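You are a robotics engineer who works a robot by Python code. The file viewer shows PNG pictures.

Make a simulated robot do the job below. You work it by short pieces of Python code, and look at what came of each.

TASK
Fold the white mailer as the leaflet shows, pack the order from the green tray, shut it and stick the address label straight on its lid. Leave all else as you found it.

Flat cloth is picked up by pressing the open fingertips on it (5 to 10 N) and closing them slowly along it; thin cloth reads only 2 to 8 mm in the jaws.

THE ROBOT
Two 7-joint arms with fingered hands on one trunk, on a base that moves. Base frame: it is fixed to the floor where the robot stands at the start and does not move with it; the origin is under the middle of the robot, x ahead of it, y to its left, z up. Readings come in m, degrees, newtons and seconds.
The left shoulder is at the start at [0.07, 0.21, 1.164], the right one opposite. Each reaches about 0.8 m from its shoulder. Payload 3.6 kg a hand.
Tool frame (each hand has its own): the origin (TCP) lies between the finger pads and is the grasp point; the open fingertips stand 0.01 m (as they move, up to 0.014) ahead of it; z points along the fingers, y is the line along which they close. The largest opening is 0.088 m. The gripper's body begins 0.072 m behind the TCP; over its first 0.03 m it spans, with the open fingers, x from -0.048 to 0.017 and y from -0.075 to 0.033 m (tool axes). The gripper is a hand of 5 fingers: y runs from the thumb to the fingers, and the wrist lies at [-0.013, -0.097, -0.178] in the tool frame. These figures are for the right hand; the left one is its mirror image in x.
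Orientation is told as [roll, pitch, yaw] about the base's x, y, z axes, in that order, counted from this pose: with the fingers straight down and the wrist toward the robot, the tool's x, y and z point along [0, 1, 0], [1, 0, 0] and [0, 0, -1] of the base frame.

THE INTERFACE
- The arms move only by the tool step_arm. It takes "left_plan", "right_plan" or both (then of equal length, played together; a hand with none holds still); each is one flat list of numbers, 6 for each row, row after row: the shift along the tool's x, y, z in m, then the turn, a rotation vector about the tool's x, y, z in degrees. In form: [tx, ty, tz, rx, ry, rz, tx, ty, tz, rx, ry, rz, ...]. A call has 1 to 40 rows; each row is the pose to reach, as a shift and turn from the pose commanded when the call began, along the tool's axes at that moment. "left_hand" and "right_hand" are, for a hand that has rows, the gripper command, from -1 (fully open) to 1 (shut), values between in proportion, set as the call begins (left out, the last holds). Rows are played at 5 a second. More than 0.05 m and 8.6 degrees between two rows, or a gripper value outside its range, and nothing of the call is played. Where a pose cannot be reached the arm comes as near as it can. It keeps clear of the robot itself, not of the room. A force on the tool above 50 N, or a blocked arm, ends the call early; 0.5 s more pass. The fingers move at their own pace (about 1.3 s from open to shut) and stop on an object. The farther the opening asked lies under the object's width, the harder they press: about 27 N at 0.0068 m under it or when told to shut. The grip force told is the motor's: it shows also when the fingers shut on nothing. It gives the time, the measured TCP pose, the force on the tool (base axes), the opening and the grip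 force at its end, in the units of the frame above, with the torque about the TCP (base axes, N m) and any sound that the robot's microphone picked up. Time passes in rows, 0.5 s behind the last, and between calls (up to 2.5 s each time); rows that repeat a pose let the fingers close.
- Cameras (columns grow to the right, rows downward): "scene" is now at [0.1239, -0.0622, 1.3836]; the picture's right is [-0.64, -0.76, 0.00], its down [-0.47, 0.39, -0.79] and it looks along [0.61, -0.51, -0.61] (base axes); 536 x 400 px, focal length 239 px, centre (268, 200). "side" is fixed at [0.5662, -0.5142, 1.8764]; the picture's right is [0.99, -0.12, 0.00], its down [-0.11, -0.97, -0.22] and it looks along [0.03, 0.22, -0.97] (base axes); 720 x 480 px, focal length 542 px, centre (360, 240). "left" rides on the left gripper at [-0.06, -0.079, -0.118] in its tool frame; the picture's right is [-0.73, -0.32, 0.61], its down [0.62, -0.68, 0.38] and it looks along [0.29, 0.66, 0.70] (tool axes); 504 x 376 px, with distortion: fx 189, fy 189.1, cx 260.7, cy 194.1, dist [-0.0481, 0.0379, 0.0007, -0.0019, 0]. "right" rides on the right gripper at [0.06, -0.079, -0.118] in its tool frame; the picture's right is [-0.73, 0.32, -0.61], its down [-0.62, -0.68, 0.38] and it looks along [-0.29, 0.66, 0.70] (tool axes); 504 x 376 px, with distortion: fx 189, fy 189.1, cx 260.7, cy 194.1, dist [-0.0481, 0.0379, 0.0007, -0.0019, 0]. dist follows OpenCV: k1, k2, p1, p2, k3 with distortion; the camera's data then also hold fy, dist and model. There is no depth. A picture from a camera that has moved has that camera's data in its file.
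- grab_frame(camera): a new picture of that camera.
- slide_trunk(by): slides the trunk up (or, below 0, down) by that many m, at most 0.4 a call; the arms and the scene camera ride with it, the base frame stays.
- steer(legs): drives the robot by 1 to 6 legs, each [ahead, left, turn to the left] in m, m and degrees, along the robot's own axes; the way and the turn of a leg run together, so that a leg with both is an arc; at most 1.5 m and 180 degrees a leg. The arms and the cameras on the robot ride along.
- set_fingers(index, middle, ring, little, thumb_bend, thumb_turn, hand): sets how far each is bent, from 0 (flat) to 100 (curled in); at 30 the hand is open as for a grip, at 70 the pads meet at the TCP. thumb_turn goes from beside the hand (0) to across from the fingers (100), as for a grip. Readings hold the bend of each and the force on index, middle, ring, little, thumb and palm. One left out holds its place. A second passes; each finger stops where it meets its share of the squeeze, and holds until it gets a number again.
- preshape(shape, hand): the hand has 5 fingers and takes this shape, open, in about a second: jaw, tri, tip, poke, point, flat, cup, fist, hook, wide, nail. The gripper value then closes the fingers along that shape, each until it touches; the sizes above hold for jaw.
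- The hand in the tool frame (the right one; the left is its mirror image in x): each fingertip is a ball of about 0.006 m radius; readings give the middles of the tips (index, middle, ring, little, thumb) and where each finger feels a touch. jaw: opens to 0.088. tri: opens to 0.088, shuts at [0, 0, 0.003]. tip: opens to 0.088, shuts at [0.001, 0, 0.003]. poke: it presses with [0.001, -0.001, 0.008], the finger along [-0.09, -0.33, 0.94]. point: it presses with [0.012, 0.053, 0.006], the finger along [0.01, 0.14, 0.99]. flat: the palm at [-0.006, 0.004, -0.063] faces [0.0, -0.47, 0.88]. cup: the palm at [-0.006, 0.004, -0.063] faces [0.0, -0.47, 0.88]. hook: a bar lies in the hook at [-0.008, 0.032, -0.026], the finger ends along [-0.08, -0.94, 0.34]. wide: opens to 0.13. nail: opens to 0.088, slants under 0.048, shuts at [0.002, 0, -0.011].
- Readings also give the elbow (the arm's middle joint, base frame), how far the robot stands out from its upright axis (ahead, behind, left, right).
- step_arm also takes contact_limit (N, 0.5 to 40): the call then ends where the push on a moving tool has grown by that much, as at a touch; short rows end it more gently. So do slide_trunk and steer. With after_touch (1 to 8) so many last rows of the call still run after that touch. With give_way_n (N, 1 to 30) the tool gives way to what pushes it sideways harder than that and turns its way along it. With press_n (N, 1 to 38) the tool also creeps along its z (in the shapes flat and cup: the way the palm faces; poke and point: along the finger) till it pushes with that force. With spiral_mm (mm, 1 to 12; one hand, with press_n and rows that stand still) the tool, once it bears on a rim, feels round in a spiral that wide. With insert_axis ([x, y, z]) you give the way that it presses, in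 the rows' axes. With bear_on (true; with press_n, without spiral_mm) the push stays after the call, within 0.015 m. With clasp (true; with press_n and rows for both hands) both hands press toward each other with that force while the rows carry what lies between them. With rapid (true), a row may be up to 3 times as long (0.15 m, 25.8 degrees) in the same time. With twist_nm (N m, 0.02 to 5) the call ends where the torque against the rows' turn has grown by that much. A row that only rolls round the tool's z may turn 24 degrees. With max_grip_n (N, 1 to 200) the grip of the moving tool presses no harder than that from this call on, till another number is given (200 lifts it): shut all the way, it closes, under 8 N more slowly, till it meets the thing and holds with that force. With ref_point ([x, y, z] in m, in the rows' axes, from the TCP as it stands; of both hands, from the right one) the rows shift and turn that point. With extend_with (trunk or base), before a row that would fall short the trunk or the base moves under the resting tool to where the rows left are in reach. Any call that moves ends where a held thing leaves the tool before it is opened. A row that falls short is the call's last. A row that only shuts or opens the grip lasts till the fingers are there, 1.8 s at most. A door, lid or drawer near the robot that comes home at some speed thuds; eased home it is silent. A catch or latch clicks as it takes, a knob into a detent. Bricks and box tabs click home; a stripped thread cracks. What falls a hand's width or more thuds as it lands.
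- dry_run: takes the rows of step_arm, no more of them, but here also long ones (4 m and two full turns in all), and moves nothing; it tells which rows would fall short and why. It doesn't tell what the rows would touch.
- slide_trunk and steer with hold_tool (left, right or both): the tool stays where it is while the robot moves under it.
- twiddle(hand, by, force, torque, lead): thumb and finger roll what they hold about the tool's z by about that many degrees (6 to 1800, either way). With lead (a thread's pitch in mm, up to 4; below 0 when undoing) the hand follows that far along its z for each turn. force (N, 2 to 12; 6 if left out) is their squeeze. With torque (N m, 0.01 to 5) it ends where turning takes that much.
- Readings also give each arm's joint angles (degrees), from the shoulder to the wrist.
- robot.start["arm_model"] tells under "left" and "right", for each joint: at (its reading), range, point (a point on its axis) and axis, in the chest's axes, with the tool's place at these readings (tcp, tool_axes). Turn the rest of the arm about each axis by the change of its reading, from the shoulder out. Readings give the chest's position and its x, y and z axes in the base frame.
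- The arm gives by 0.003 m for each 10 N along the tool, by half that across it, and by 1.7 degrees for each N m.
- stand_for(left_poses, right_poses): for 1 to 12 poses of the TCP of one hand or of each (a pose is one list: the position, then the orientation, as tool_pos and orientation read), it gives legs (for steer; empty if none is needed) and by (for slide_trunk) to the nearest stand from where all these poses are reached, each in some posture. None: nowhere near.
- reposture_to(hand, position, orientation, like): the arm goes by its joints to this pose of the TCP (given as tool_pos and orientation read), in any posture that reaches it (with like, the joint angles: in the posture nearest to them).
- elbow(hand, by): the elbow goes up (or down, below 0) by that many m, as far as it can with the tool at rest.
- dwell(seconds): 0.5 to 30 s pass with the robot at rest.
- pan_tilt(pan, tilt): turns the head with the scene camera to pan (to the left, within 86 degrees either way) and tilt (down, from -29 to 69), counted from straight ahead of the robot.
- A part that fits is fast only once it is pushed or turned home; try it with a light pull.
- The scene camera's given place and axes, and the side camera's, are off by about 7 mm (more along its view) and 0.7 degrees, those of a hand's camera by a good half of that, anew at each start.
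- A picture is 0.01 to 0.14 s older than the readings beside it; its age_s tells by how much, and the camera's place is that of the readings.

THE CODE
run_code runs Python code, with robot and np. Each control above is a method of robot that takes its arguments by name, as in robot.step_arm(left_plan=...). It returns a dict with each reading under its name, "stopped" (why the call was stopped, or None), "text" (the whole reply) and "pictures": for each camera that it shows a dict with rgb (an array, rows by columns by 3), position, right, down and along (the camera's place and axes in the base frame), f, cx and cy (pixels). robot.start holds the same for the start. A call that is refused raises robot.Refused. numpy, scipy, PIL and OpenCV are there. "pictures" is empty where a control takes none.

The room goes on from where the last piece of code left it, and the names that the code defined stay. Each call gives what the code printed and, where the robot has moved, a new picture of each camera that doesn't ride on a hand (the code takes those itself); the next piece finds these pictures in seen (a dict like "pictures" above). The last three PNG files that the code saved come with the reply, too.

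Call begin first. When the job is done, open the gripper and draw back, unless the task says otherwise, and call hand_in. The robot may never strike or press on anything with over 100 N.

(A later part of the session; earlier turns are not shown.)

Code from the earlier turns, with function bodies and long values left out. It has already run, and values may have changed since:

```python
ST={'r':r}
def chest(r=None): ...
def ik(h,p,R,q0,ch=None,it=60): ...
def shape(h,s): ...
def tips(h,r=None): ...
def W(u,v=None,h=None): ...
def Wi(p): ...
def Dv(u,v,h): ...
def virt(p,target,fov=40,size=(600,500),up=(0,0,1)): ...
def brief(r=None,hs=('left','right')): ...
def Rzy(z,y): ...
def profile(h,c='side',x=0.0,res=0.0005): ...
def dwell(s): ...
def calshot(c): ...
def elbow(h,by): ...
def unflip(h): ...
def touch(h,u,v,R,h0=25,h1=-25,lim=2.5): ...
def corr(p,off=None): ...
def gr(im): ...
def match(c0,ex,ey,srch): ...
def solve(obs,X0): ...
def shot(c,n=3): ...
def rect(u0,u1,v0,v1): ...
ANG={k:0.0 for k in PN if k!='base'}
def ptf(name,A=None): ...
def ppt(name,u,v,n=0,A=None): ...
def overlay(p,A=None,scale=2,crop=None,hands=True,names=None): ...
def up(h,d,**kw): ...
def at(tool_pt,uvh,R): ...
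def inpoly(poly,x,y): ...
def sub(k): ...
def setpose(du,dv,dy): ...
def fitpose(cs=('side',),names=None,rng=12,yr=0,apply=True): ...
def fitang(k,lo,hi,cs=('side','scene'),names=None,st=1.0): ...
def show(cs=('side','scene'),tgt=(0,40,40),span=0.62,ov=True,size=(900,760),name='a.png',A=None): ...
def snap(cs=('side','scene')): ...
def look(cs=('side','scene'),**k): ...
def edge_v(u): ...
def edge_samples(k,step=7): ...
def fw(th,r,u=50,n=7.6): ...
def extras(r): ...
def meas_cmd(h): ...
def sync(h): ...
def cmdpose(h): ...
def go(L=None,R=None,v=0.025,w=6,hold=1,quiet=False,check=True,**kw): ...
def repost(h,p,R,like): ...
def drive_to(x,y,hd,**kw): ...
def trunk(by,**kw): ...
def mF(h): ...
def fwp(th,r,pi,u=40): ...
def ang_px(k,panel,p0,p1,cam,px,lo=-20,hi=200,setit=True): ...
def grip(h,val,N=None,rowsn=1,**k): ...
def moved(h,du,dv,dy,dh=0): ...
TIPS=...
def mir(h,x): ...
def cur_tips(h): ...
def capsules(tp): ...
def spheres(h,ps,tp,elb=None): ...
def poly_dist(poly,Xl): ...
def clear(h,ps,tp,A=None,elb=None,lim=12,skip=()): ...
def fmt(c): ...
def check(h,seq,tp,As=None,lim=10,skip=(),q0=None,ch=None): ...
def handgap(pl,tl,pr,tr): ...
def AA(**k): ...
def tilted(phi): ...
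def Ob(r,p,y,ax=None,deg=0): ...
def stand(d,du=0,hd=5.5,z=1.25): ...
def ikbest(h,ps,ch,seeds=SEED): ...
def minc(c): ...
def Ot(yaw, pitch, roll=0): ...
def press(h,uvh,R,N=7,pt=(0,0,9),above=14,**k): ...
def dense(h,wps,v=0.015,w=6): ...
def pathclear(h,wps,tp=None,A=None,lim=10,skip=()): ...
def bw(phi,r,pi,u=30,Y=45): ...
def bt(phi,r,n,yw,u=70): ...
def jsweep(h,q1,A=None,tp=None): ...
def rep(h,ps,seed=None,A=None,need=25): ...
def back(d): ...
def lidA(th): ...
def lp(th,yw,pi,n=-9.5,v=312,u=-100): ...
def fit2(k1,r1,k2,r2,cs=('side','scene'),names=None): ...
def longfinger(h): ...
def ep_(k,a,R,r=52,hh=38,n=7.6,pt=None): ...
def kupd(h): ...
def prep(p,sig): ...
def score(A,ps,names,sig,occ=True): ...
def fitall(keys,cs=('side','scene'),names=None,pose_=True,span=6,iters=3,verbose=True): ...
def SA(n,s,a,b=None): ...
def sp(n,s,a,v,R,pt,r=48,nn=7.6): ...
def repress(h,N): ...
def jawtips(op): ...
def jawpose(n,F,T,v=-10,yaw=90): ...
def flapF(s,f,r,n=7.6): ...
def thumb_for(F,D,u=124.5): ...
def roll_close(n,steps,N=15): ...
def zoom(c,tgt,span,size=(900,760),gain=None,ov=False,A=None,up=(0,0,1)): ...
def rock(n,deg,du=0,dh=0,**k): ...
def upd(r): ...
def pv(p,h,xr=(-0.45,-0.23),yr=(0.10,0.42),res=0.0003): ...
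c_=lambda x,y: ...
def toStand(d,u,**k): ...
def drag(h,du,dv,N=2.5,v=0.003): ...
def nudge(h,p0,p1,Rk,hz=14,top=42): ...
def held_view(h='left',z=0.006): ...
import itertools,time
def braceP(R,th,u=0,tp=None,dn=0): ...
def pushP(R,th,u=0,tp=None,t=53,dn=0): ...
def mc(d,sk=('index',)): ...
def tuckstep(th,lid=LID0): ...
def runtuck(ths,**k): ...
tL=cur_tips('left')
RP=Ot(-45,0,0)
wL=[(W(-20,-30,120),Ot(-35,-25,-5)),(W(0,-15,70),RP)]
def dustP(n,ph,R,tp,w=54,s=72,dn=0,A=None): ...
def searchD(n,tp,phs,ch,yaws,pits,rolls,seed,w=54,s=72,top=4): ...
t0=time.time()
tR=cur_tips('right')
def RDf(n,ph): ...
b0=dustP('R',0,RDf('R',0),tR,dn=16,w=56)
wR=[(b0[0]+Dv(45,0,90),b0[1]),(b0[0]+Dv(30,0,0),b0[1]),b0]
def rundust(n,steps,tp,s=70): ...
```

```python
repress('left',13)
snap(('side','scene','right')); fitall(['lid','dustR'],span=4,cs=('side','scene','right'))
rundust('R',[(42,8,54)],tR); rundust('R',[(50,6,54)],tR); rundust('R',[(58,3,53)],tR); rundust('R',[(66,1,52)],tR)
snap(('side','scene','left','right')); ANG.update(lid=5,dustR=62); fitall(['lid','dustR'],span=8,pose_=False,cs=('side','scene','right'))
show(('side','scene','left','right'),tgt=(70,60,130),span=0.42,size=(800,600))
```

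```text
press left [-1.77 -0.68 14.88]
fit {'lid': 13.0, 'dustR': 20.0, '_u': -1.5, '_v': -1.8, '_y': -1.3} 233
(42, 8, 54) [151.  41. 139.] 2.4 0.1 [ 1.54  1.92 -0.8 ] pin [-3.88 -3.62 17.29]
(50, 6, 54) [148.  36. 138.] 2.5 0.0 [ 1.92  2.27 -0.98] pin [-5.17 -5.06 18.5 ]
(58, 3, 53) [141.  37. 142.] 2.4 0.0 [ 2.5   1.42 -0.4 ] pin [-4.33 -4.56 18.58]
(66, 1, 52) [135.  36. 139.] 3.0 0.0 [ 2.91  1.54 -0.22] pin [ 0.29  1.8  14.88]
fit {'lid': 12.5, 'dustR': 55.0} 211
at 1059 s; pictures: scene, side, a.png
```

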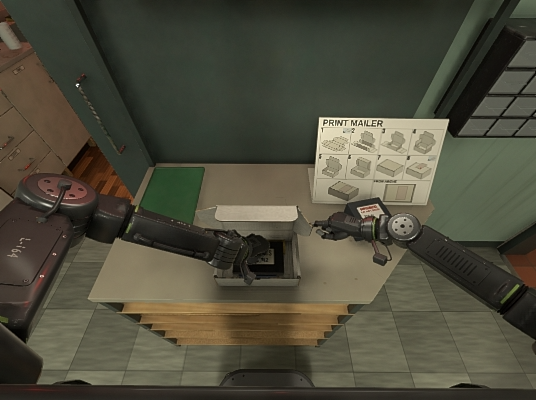

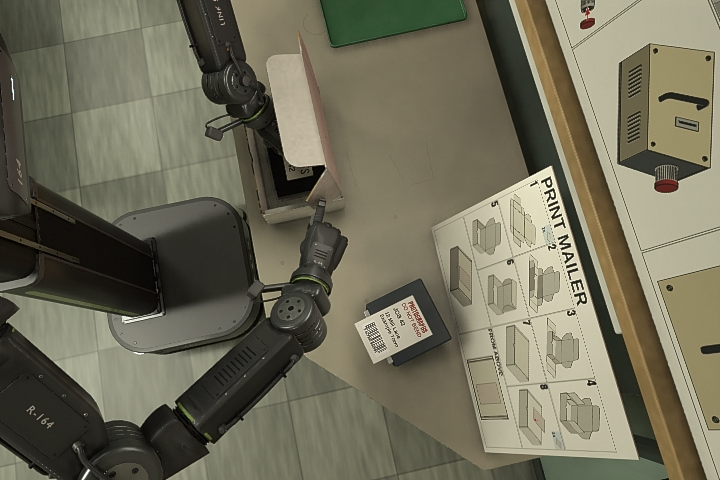

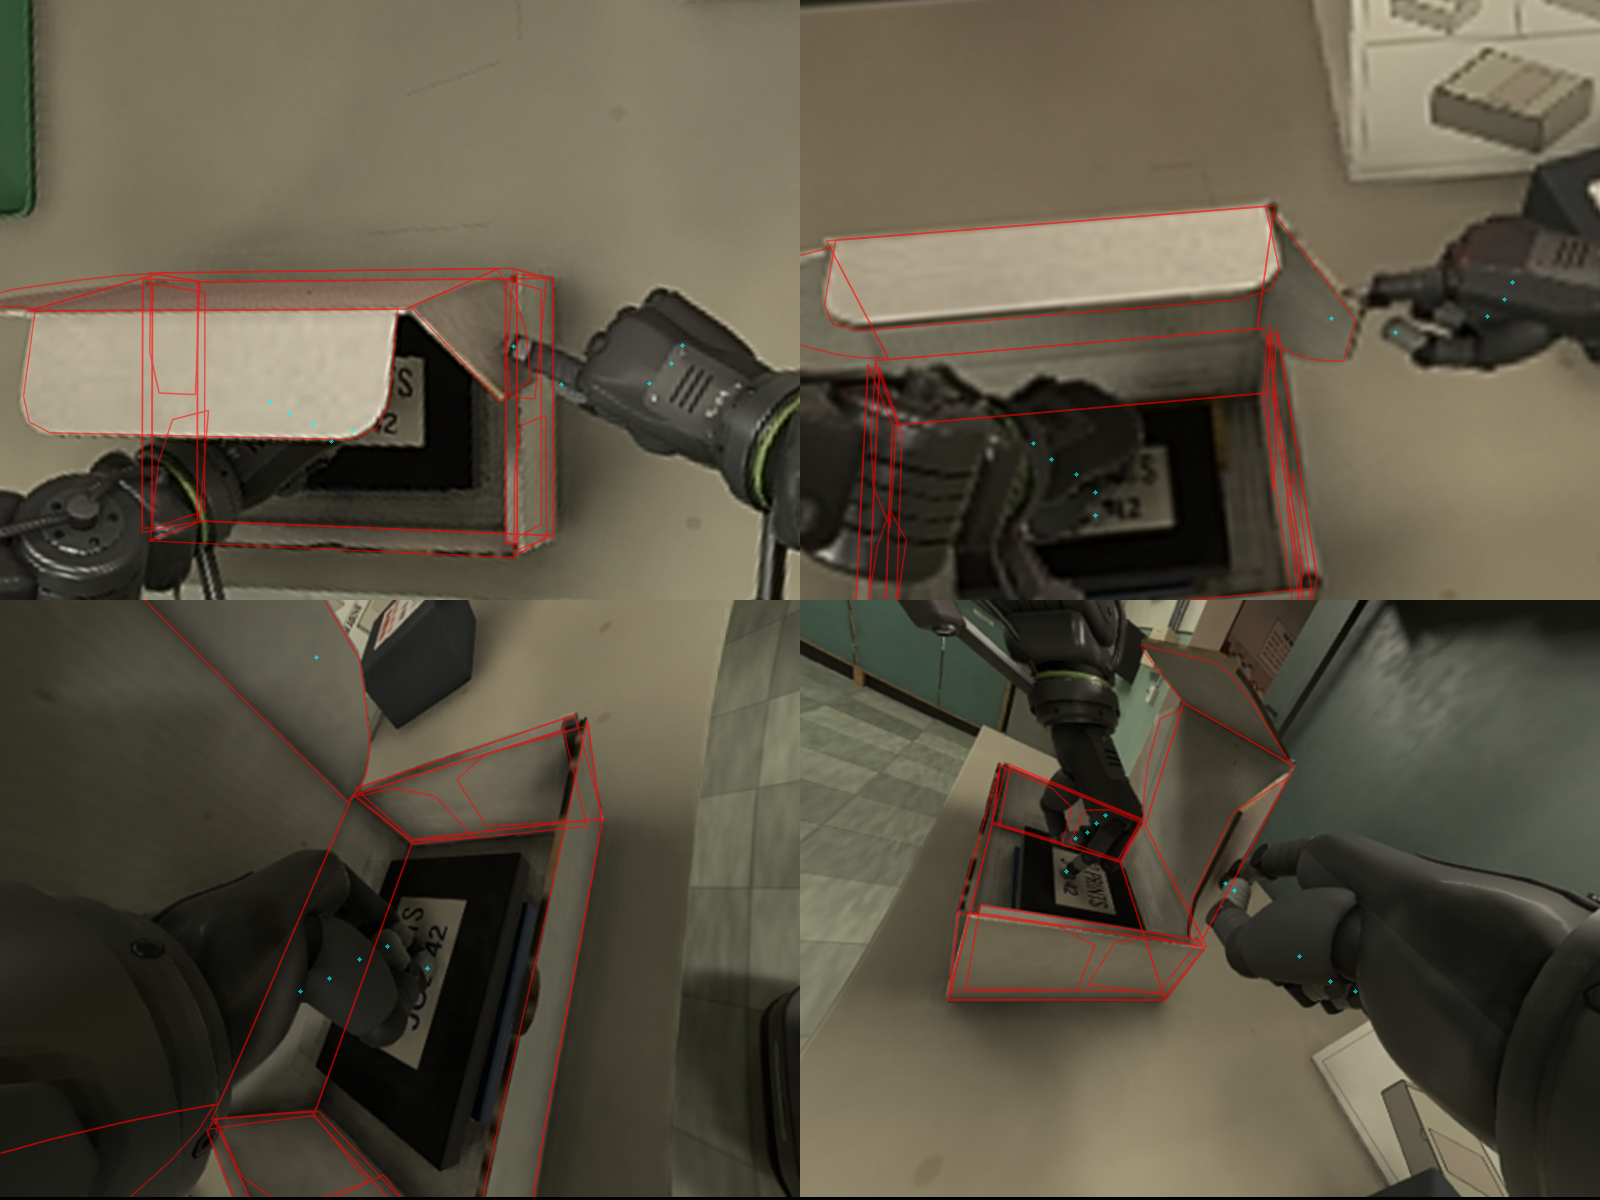

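```python
rundust('R',[(74,1,50)],tR); rundust('R',[(82,1,49)],tR); rundust('R',[(90,1,48)],tR)
snap(('side','scene','left','right')); ANG.update(lid=5,dustR=88); fitall(['lid','dustR'],span=8,pose_=False,cs=('side','scene','right'))
show(('side','scene','left','right'),tgt=(70,60,130),span=0.42,size=(800,600))
```

```text
(74, 1, 50) [127.  34. 143.] 2.3 0.0 [3.17 0.86 0.08] pin [ 0.53  3.   11.84]
(82, 1, 49) [120.  32. 142.] 2.9 0.0 [2.92 0.46 0.02] pin [-3.96 -2.53 15.12]
(90, 1, 48) [113.  31. 141.] 2.1 0.0 [ 2.73  0.23 -0.19] pin [-4.99 -4.66 18.43]
fit {'lid': 9.0, 'dustR': 95.0} 165
at 1064 s; pictures: scene, side, a.png
```

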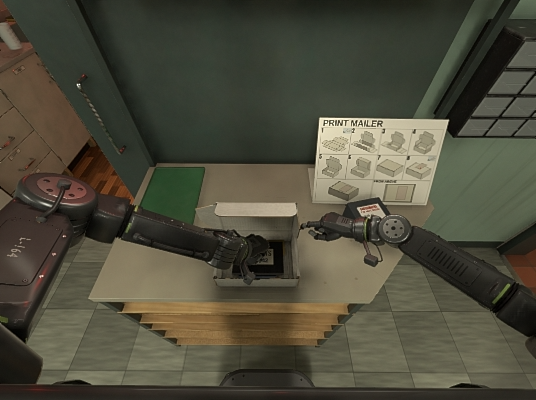

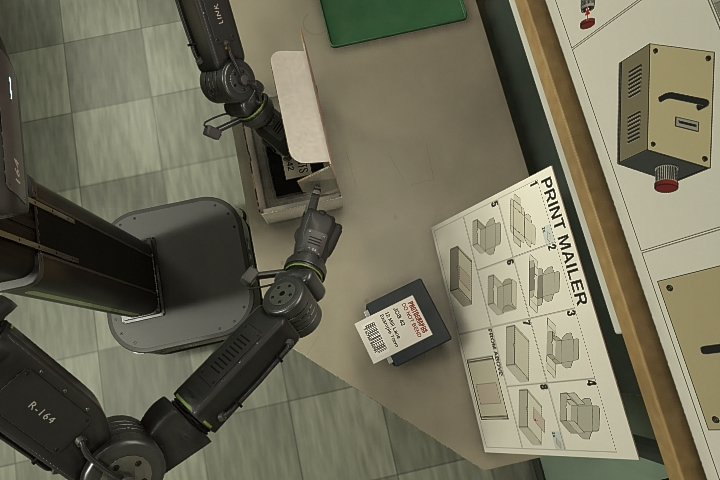

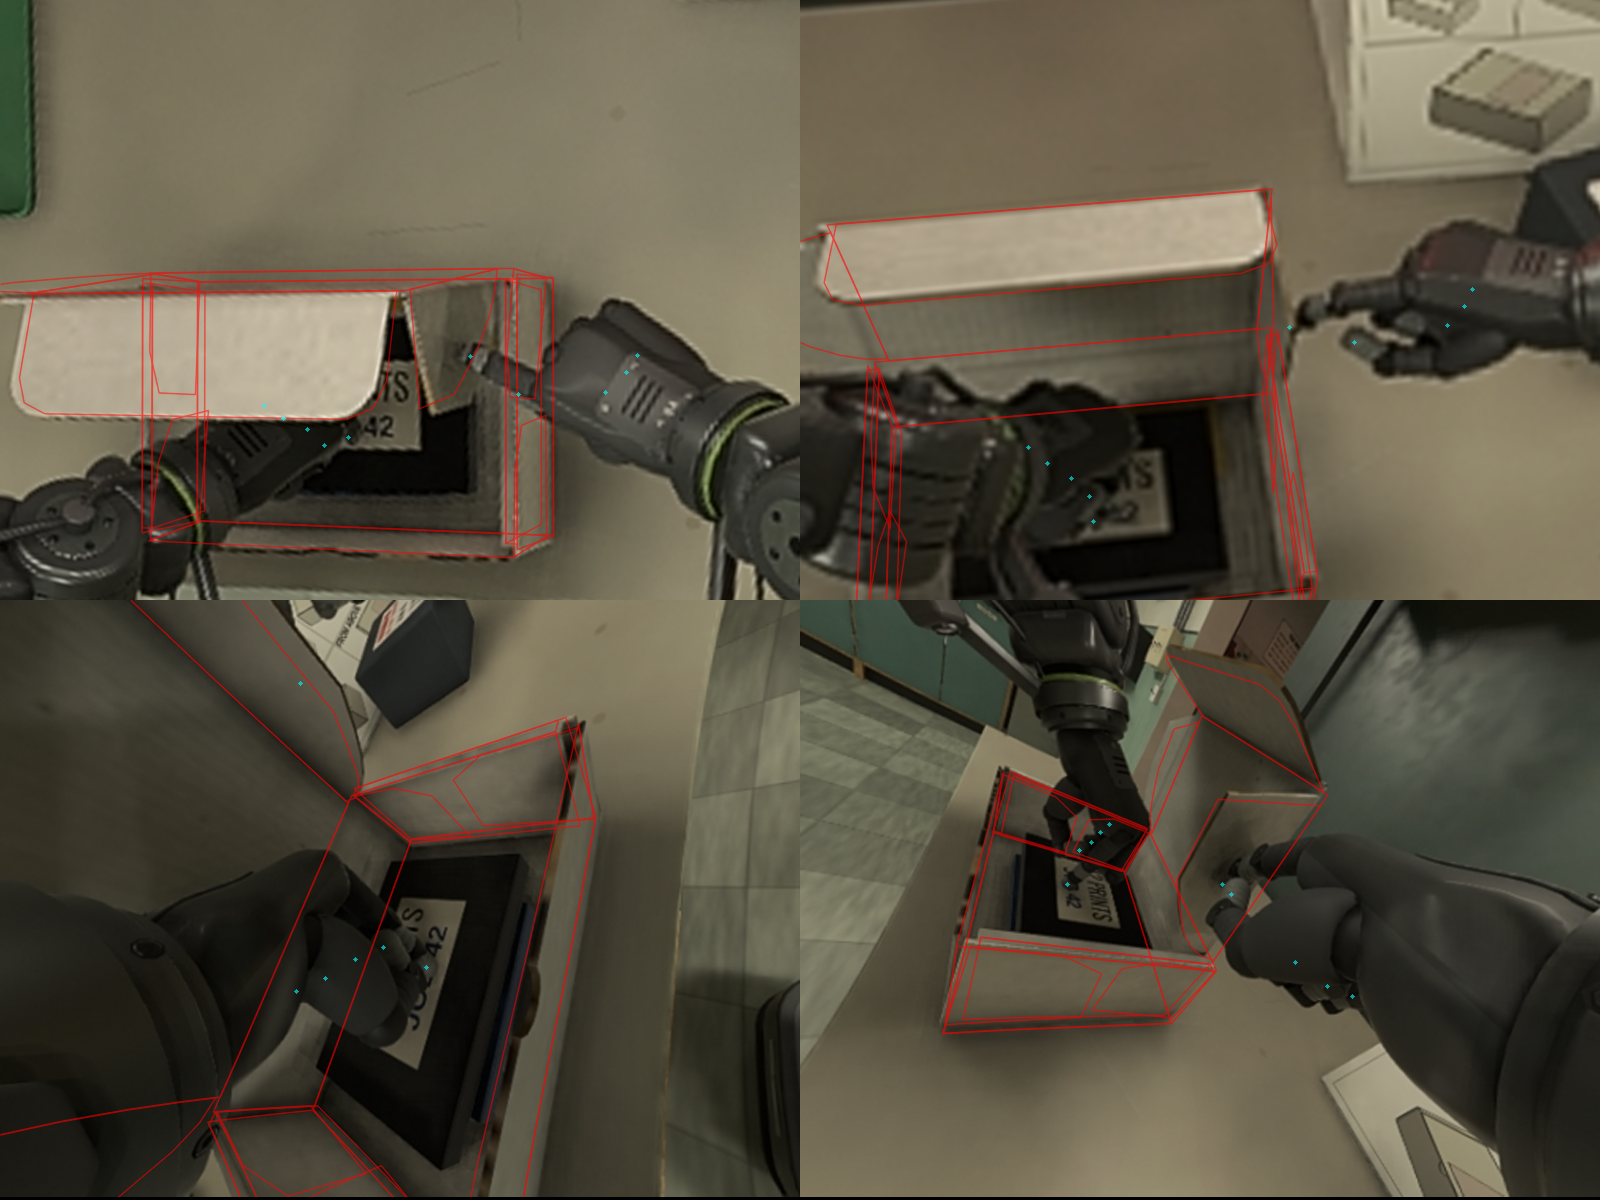

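```python
ANG['dustR']=87; fitall(['lid','dustR'],span=4,cs=('side','scene','right','left'))
rundust('R',[(96,5,42)],tR); rundust('R',[(104,4,43)],tR); rundust('R',[(113,3,44)],tR)
snap(('side','scene','left','right')); ANG.update(lid=4,dustR=112); fitall(['lid','dustR'],span=5,cs=('side','scene','right','left'))
show(('side','scene','left','right'),tgt=(70,60,130),span=0.42,size=(800,600))
```

```text
fit {'lid': 8.0, 'dustR': 82.8, '_u': -1.8, '_v': -3.0, '_y': -0.2} 242
(96, 5, 42) [108.  31. 138.] 1.6 0.1 [1.94 0.14 0.75] pin [-4.77 -5.44 19.26]
(104, 4, 43) [105.  33. 139.] 2.0 0.0 [ 1.92  0.4  -0.22] pin [-4.94 -5.65 19.53]
(113, 3, 44) [ 95.  33. 140.] 1.8 0.0 [ 1.8   0.02 -0.3 ] pin [-5.02 -5.51 19.2 ]
fit {'lid': 6.2, 'dustR': 114.5, '_u': -1.2, '_v': -2.5, '_y': 0.9} 222
at 1069 s; pictures: scene, side, a.png
```

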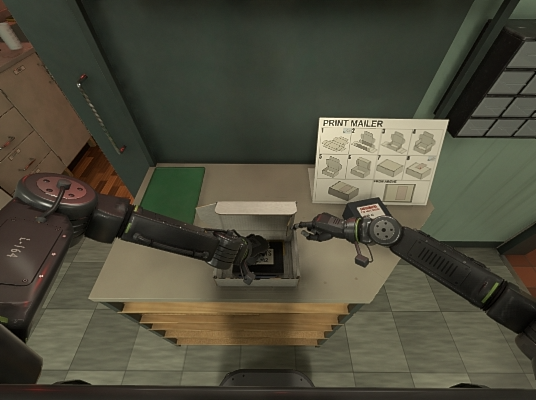

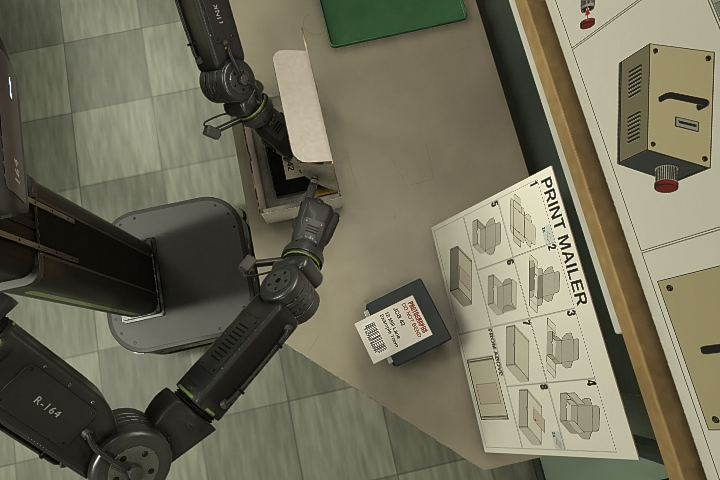

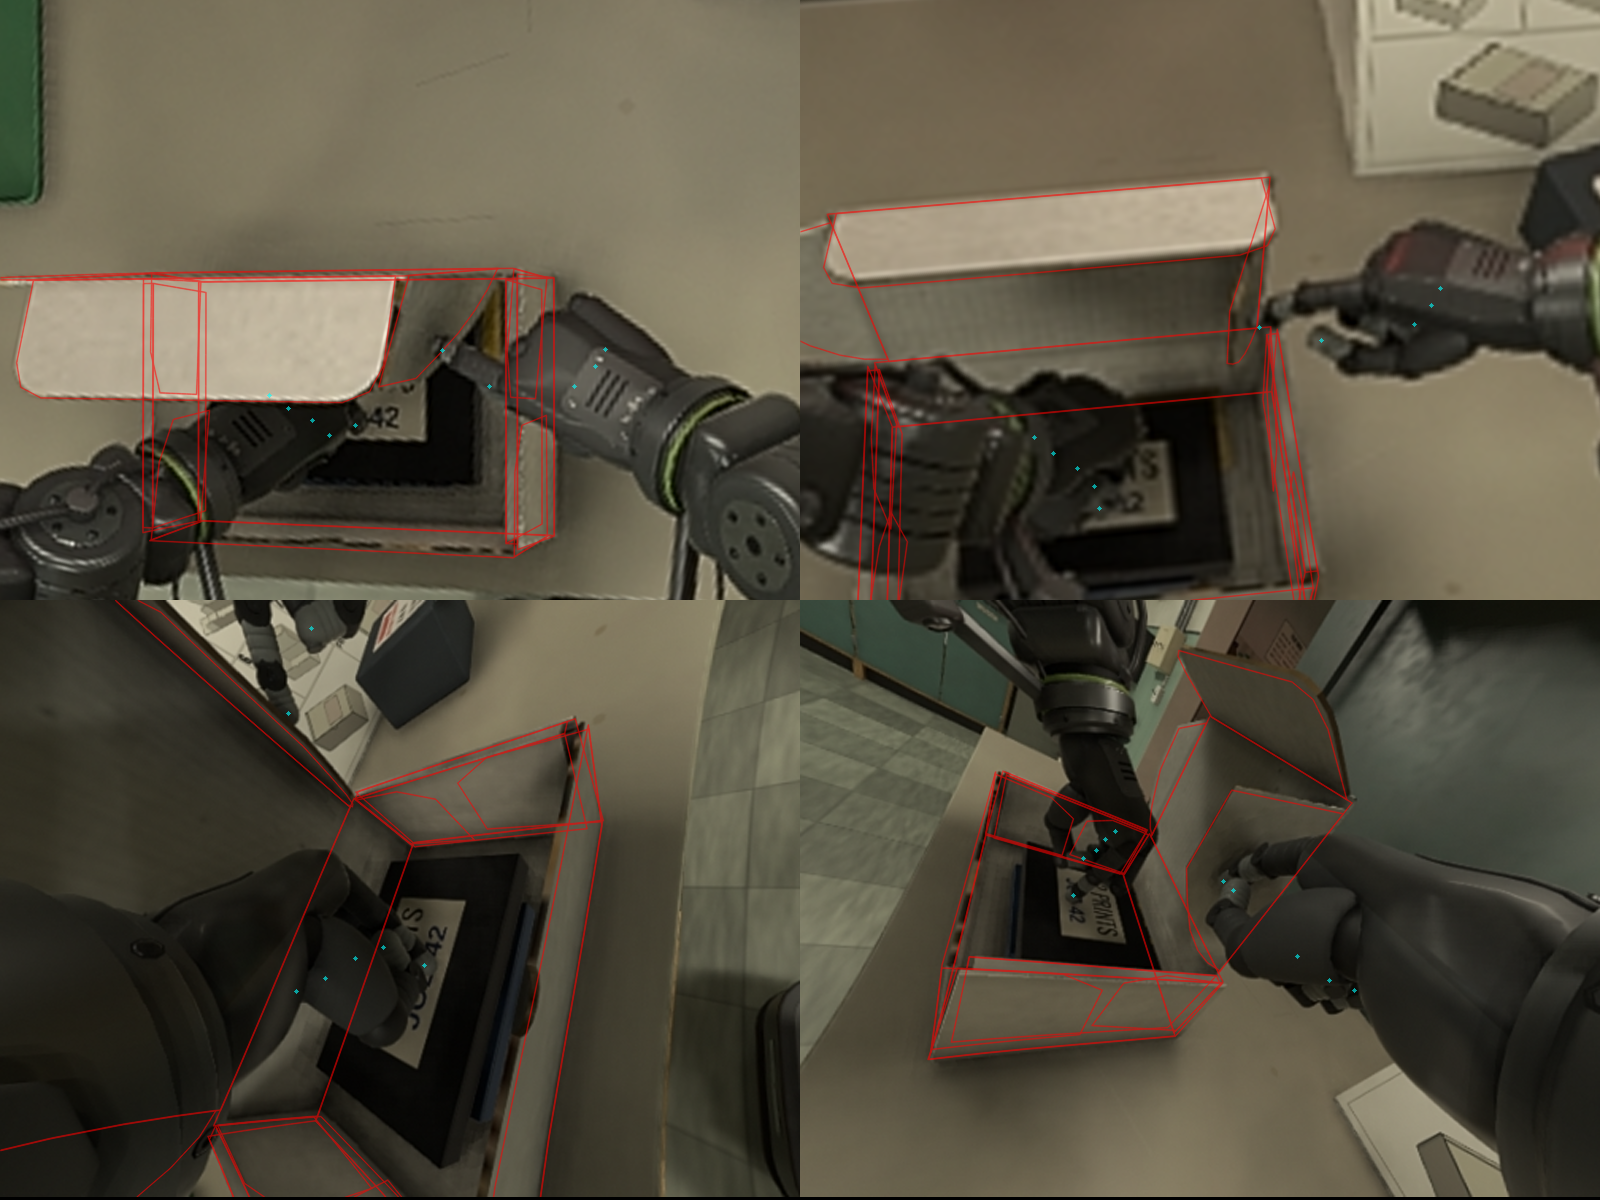

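```python
rundust('R',[(100,4,43),(88,4,43),(75,4,45),(62,4,50)],tR)
go(R=moved('right',30,0,0,0),v=0.01,hold=3,quiet=True)
up('left',12,v=0.005,hold=3,quiet=True)
snap(('side','scene','left','right')); ANG.update(lid=3,dustR=82,back=88); setpose(0,2,0)
fitall(['back','lid','dustR','front'],span=5,cs=('side','scene','right','left'))
show(('side','scene','left','right'),tgt=(70,60,130),span=0.42,size=(800,600))
```

```text
(62, 4, 50) [138.  36. 140.] 0.0 0.1 [ 0.13 -0.43  0.27] pin [-4.71 -5.55 19.5 ]
fit {'back': 88.6, 'lid': 3.0, 'dustR': 76.4, 'front': 86.6, '_u': 0.9, '_v': -0.9, '_y': -0.2} 290
at 1077 s; pictures: scene, side, a.png
```

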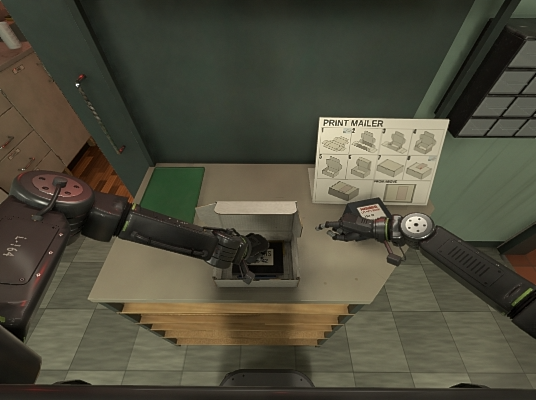

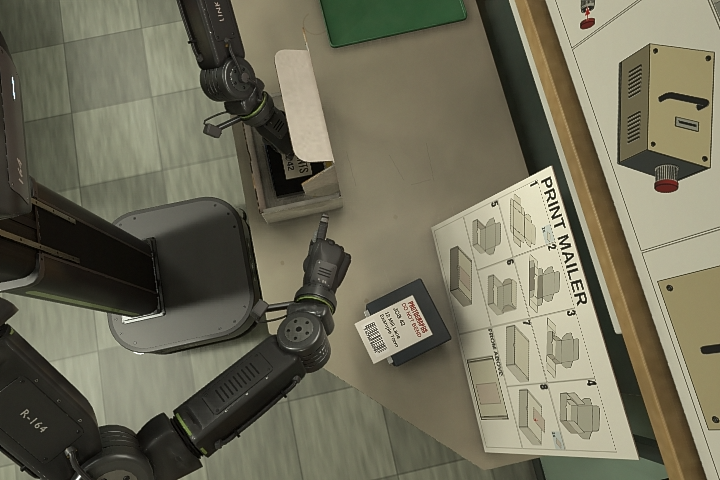

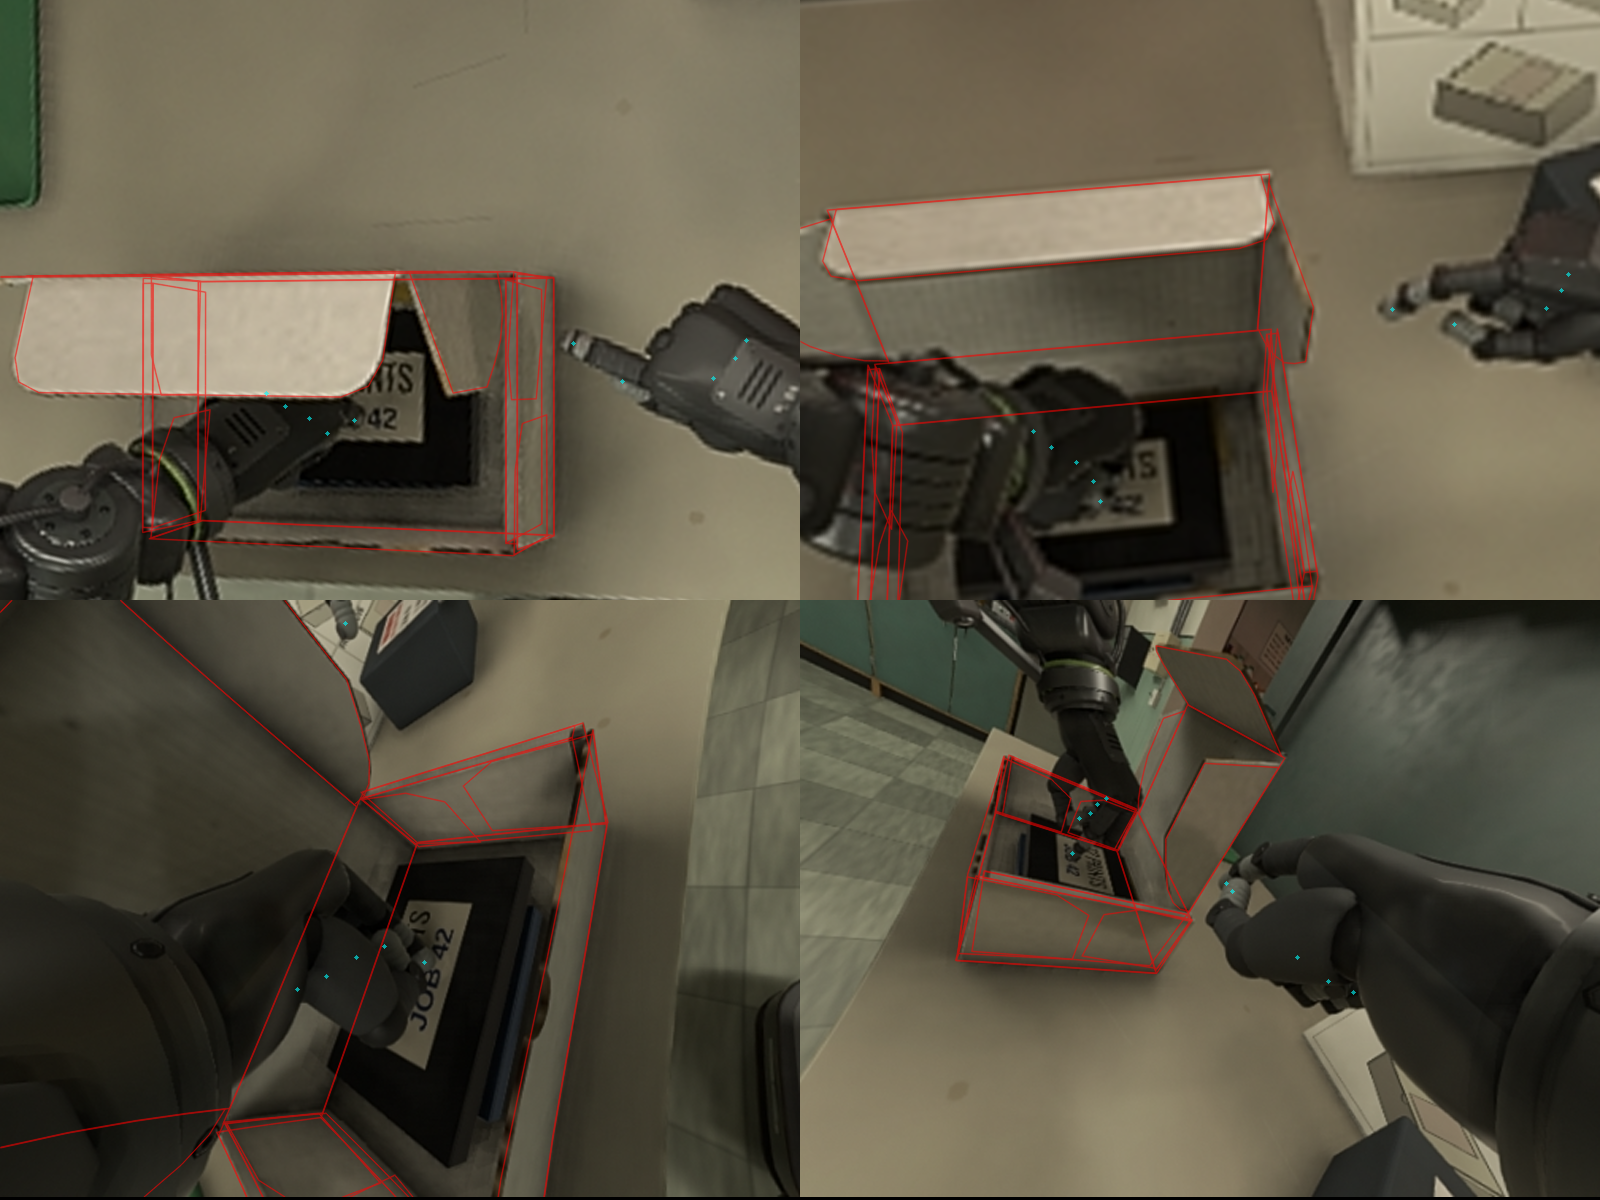

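```python
wL=[(W(-5,-25,110),RP),(W(-130,-40,150),Ot(-50,-10,-5)),(W(-215,20,165),Ot(-56,-20,-15))]
pathclear('left',wL,lim=20); check('left',wL,tL)
go(L=wL,v=0.02)
shape('left','point'); shape('right','poke'); dwell(1); sync('left'); sync('right'); tL=cur_tips('left'); tR=cur_tips('right')
RPr=Ot(45,0,0)
wR=[(W(170,-40,130),Ot(55,-10,5)),(W(20,-30,115),RPr),(W(0,-15,70),RPr)]
pathclear('right',wR,lim=20); check('right',wR+[(W(0,-15,42),RPr)],tR,AA(lid=14),lim=20)
for ph in (0,40,90,118):
    b=dustP('L',ph,RDf('L',ph),tL); check('left',[b],tL,AA(dustL=ph),lim=22)
b0=dustP('L',0,RDf('L',0),tL,dn=16,w=55)
wL=[(b0[0]+Dv(-40,0,0),b0[1]),b0]; pathclear('left',wL,lim=25)
```

```text
path left 
  0 l ik 0mm m29 q[66, 39, -104, 115, 29, -48, 55] | 
  1 l ik 0mm m21 q[63, 70, -99, 123, 51, -21, 21] | 
  2 l ik 0mm m34 q[33, 68, -56, 96, 130, -39, -61] | 
 L uvh[-217.7   21.1  163.9] o[-16.1 -19.3 -50.8] F[ 0.3  0.2 -1.2] w0.0 g0.2 ff[0.0, 0.1, 0.1, 0.0, 0.1, 0.1] q[98, 66, -139, 96, 6, 30, 78]
 path right palm-dustR:-0 little-dustR:3 ring-dustR:12
  0 r ik 0mm m25 q[30, 62, -61, 119, 65, -33, -6] | 
  1 r ik 0mm m18 q[42, 31, -75, 114, 29, -63, 35] | palm-tuck:5 wrist-tuck:10
  2 r ik 0mm m25 q[43, 26, -79, 103, 26, -56, 35] | wrist-tuck:6
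  3 r ik 0mm m29 q[41, 25, -80, 98, 24, -52, 35] | wrist-tuck:5 forearm-tuck:15 thumb-front:19
  0 l ik 0mm m39 q[64, 58, -103, 75, -5, 42, 92] | index-dustL:-0 thumb-dustL:15
  0 l ik 0mm m44 q[64, 64, -103, 88, -7, 33, 83] | index-dustL:-0 thumb-dustL:20
  0 l ik 0mm m41 q[65, 65, -106, 99, -5, 21, 74] | index-dustL:-0
  0 l ik 0mm m38 q[67, 62, -109, 100, -2, 17, 73] | index-dustL:-0
 path left index-dustL:12 thumb-dustL:14
at 1085 s; pictures: scene, side
```

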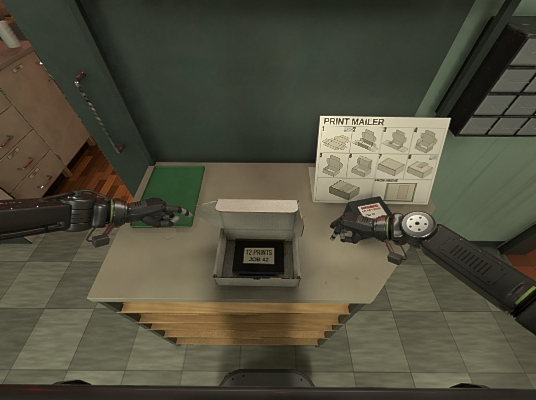

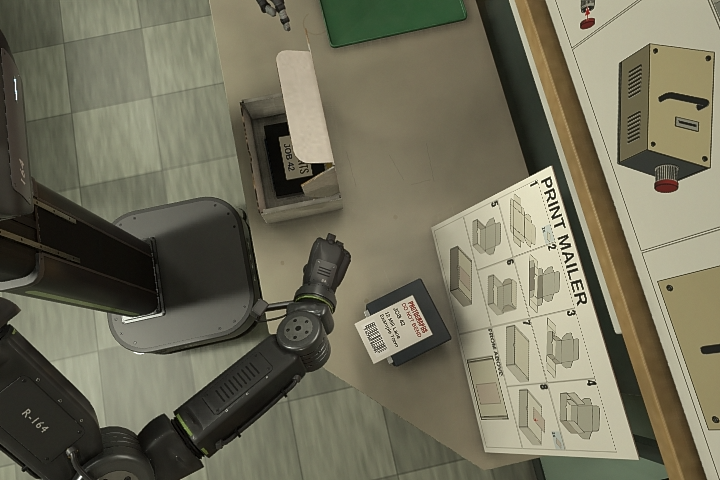

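```python
wR=[(W(190,-62,130),Ot(50,-10,5)),(W(30,-58,115),RPr),(W(0,-22,72),RPr)]
pathclear('right',wR,lim=25); check('right',wR+[(W(0,-22,42),RPr)],tR,AA(lid=14),lim=20)
```

```text
 path right palm-dustR:25
  0 r ik 0mm m20 q[22, 68, -57, 124, 56, -30, 4] | 
  1 r ik 0mm m16 q[39, 34, -74, 120, 25, -65, 36] | 
  2 r ik 0mm m24 q[42, 27, -79, 105, 25, -57, 35] | wrist-tuck:12
  3 r ik 0mm m29 q[40, 26, -80, 100, 23, -52, 35] | wrist-tuck:12 thumb-front:13
at 1085 s; pictures: none, as the robot has not moved
```

```python
elbow('left',-0.08); sync('left'); brief(hs=['left'])
snap(('side','scene')); fitall(['back','lid','dustR','dustL'],span=3)
b0=dustP('L',0,RDf('L',0),tL,dn=16,w=55)
wL=[(b0[0]+Dv(-40,0,0),b0[1]),b0]
if pathclear('left',wL,lim=25)>7:
    go(L=wL,v=0.02,hold=3); go(R=wR,v=0.02,hold=2)
    press('right',(0,-22,33),Ot(45,0,0),N=12)
snap(('side','scene','left','right')); fitall(['back','lid','dustR','dustL'],span=3)
show(('side','scene','left','right'),tgt=(-70,60,130),span=0.42,size=(800,600))
```

```text
None [0.1499, 0.3233, 1.2621]
 L uvh[-217.3   21.   163.9] o[-15.9 -19.  -50.6] F[ 0.1  0.5 -0.2] w80.6 g0.0 ff[0.0, 0.0, 0.0, 0.1, 0.1, 0.0] q[49, 72, -76, 97, -39, 35, 112]
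 L uvh[-217.3   21.   163.9] o[-15.9 -19.  -50.6] F[ 0.1  0.5 -0.2] w80.6 g0.0 ff[0.0, 0.0, 0.0, 0.1, 0.1, 0.0] q[49, 72, -76, 97, -39, 35, 112]
fit {'back': 88.6, 'lid': 3.2, 'dustR': 75.3, 'dustL': -0.2, '_u': 0.8, '_v': 0.4, '_y': -0.9} 236
 path left index-dustL:13 thumb-dustL:14
 L uvh[-198.6   69.2  118.7] o[-28.3 -21.9 -45.3] F[-0.   0.8 -0.1] w80.6 g0.1 ff[0.0, 0.1, 0.0, 0.0, 0.0, 0.0] q[46, 53, -70, 69, -32, 50, 107]
 R uvh[  1.6 -22.5  72.6] o[ 0.   0.1 45.9] F[0.9 0.3 0.2] w0.1 g0.1 ff[0.1, 0.0, 0.0, 0.1, 0.1, 0.0] q[28, 23, -63, 105, 23, -62, 21]
  STOPPED (9 rows): stopped in row 7 (right hand): the force on the tool changed by as much as was asked; the commanded pose now l
  OFF right [0.0061 0.4472]
 R uvh[  0.  -21.7  42.1] o[ 0.2 -0.2 44.9] F[ 2.1  0.5 10.2] w0.1 g0.1 ff[10.5, 0.0, 0.1, 0.0, 0.1, 0.0] q[26, 22, -64, 100, 20, -58, 21]
  press [ 1.81  0.18 10.36]
fit {'back': 88.6, 'lid': 3.2, 'dustR': 75.9, 'dustL': -0.9, '_u': -0.6, '_v': 0.8, '_y': 0.1} 207
at 1099 s; pictures: scene, side, a.png
```

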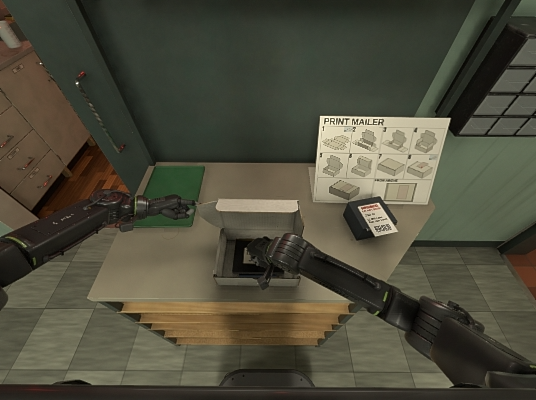

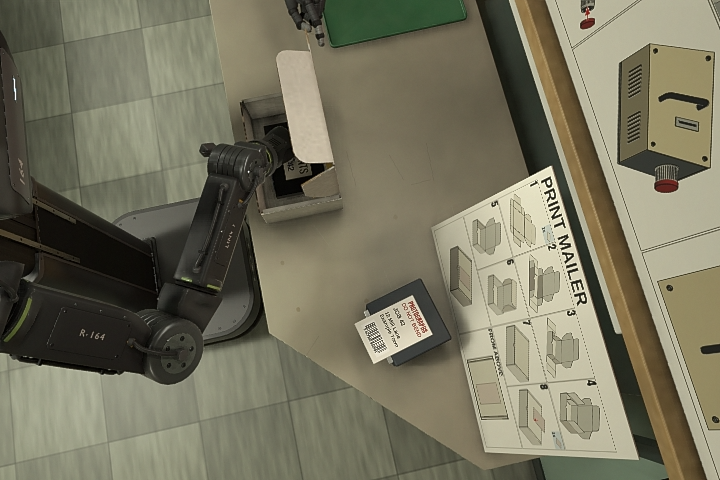

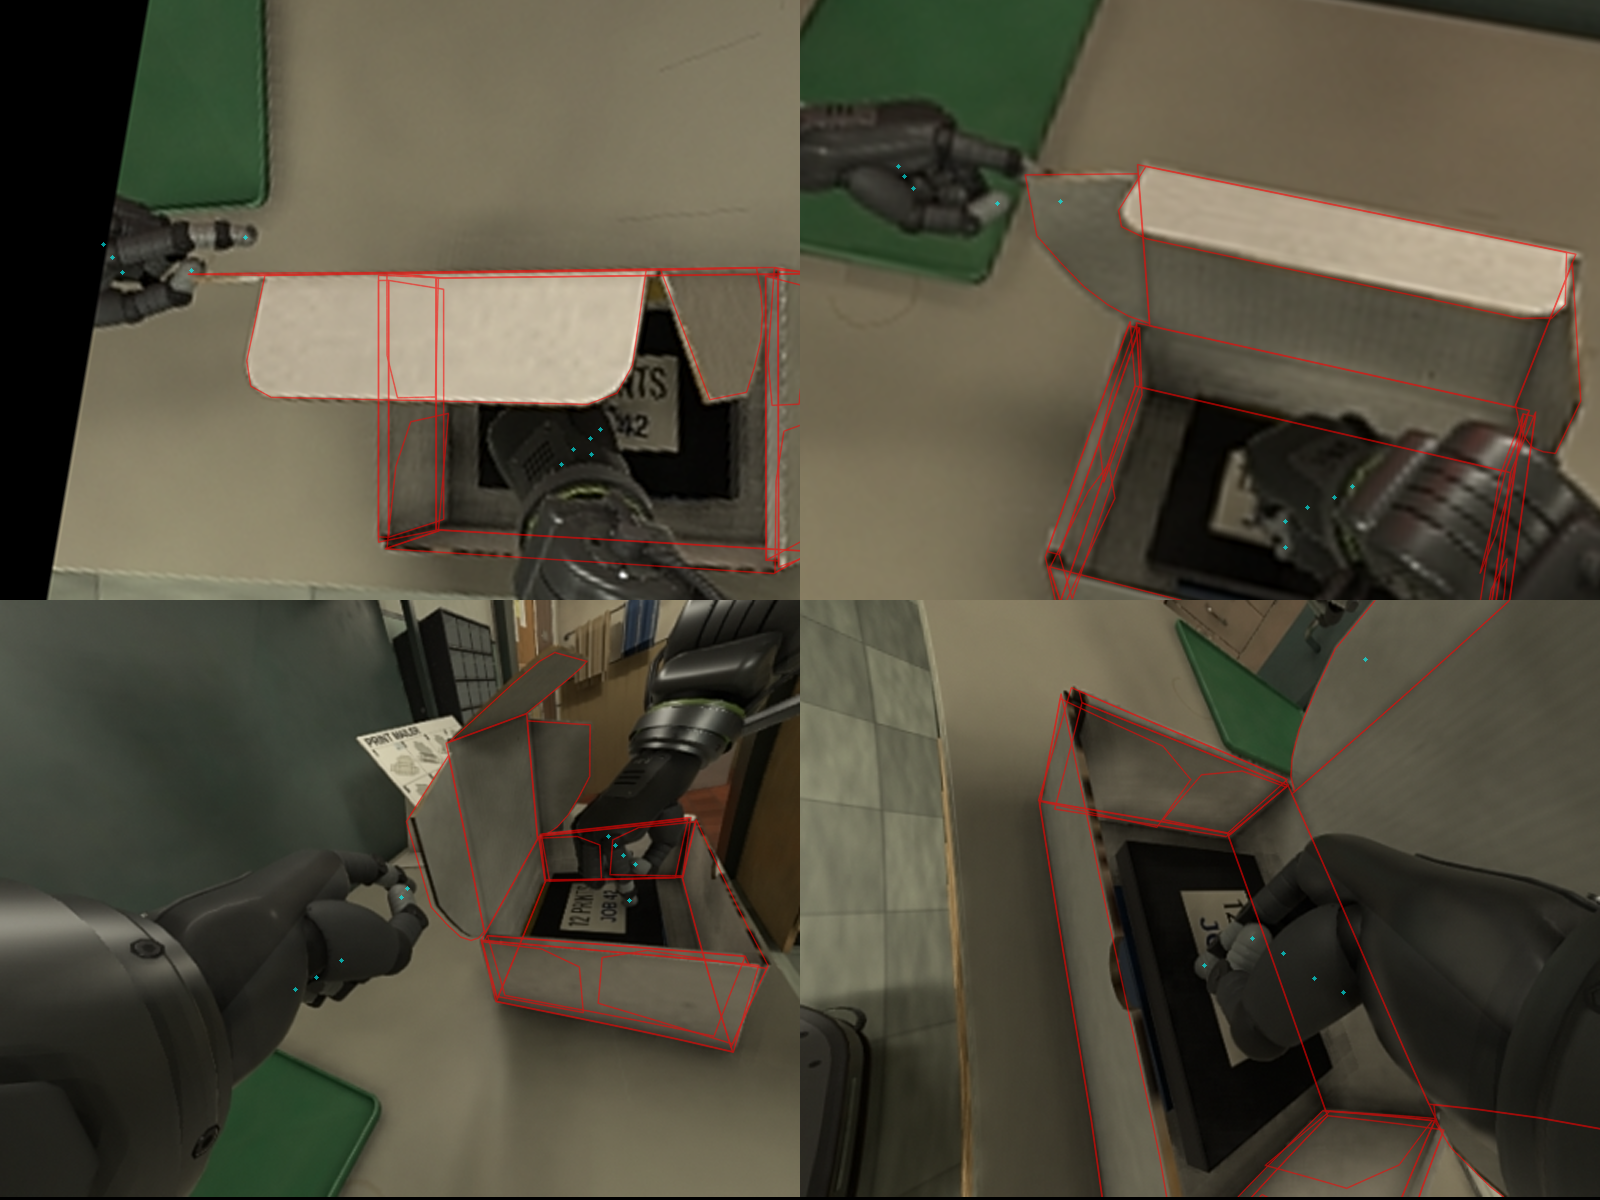

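```python
tL=cur_tips('left'); repress('right',13)
for st in ([(0,3,54)],[(8,7,54)],[(16,10,54)],[(24,11,53)],[(34,11,52)],[(44,11,50)],[(55,10,47)]): rundust('L',st,tL)
snap(('side','scene','left','right')); ANG.update(lid=11,dustL=52,back=90); fitall(['lid','dustL','dustR'],span=6,cs=('side','scene','left'))
show(('side','scene','left','right'),tgt=(-70,60,130),span=0.42,size=(800,600))
```

```text
press right [ 3.   -0.55 13.73]
(0, 3, 54) [-158.   82.  139.] 0.0 0.0 [-0.12 -0.1  -0.12] pin [ 2.92 -1.04 13.95]
(8, 7, 54) [-158.   70.  138.] 0.8 0.0 [-0.07  0.86 -0.14] pin [ 4.1  -2.38 14.05]
(16, 10, 54) [-157.   59.  137.] 1.7 0.1 [-0.5   1.38  0.55] pin [ 4.33 -2.85 14.77]
(24, 11, 53) [-155.   49.  137.] 2.2 0.1 [-0.25  2.37  0.05] pin [ 4.27 -2.7  14.8 ]
(34, 11, 52) [-153.   41.  134.] 2.5 0.1 [-1.22  1.92  0.76] pin [ 4.63 -3.12 14.93]
(44, 11, 50) [-147.   36.  135.] 2.6 0.0 [-1.79  1.9   0.4 ] pin [ 2.12 -2.47 15.35]
(55, 10, 47) [-139.   32.  135.] 2.8 0.0 [-2.54  1.15  0.53] pin [ 0.69 -0.27 13.43]
fit {'lid': 11.0, 'dustL': 58.0, 'dustR': 72.5, '_u': -1.1, '_v': 8.2, '_y': 0.5} 180
at 1113 s; pictures: scene, side, a.png
```

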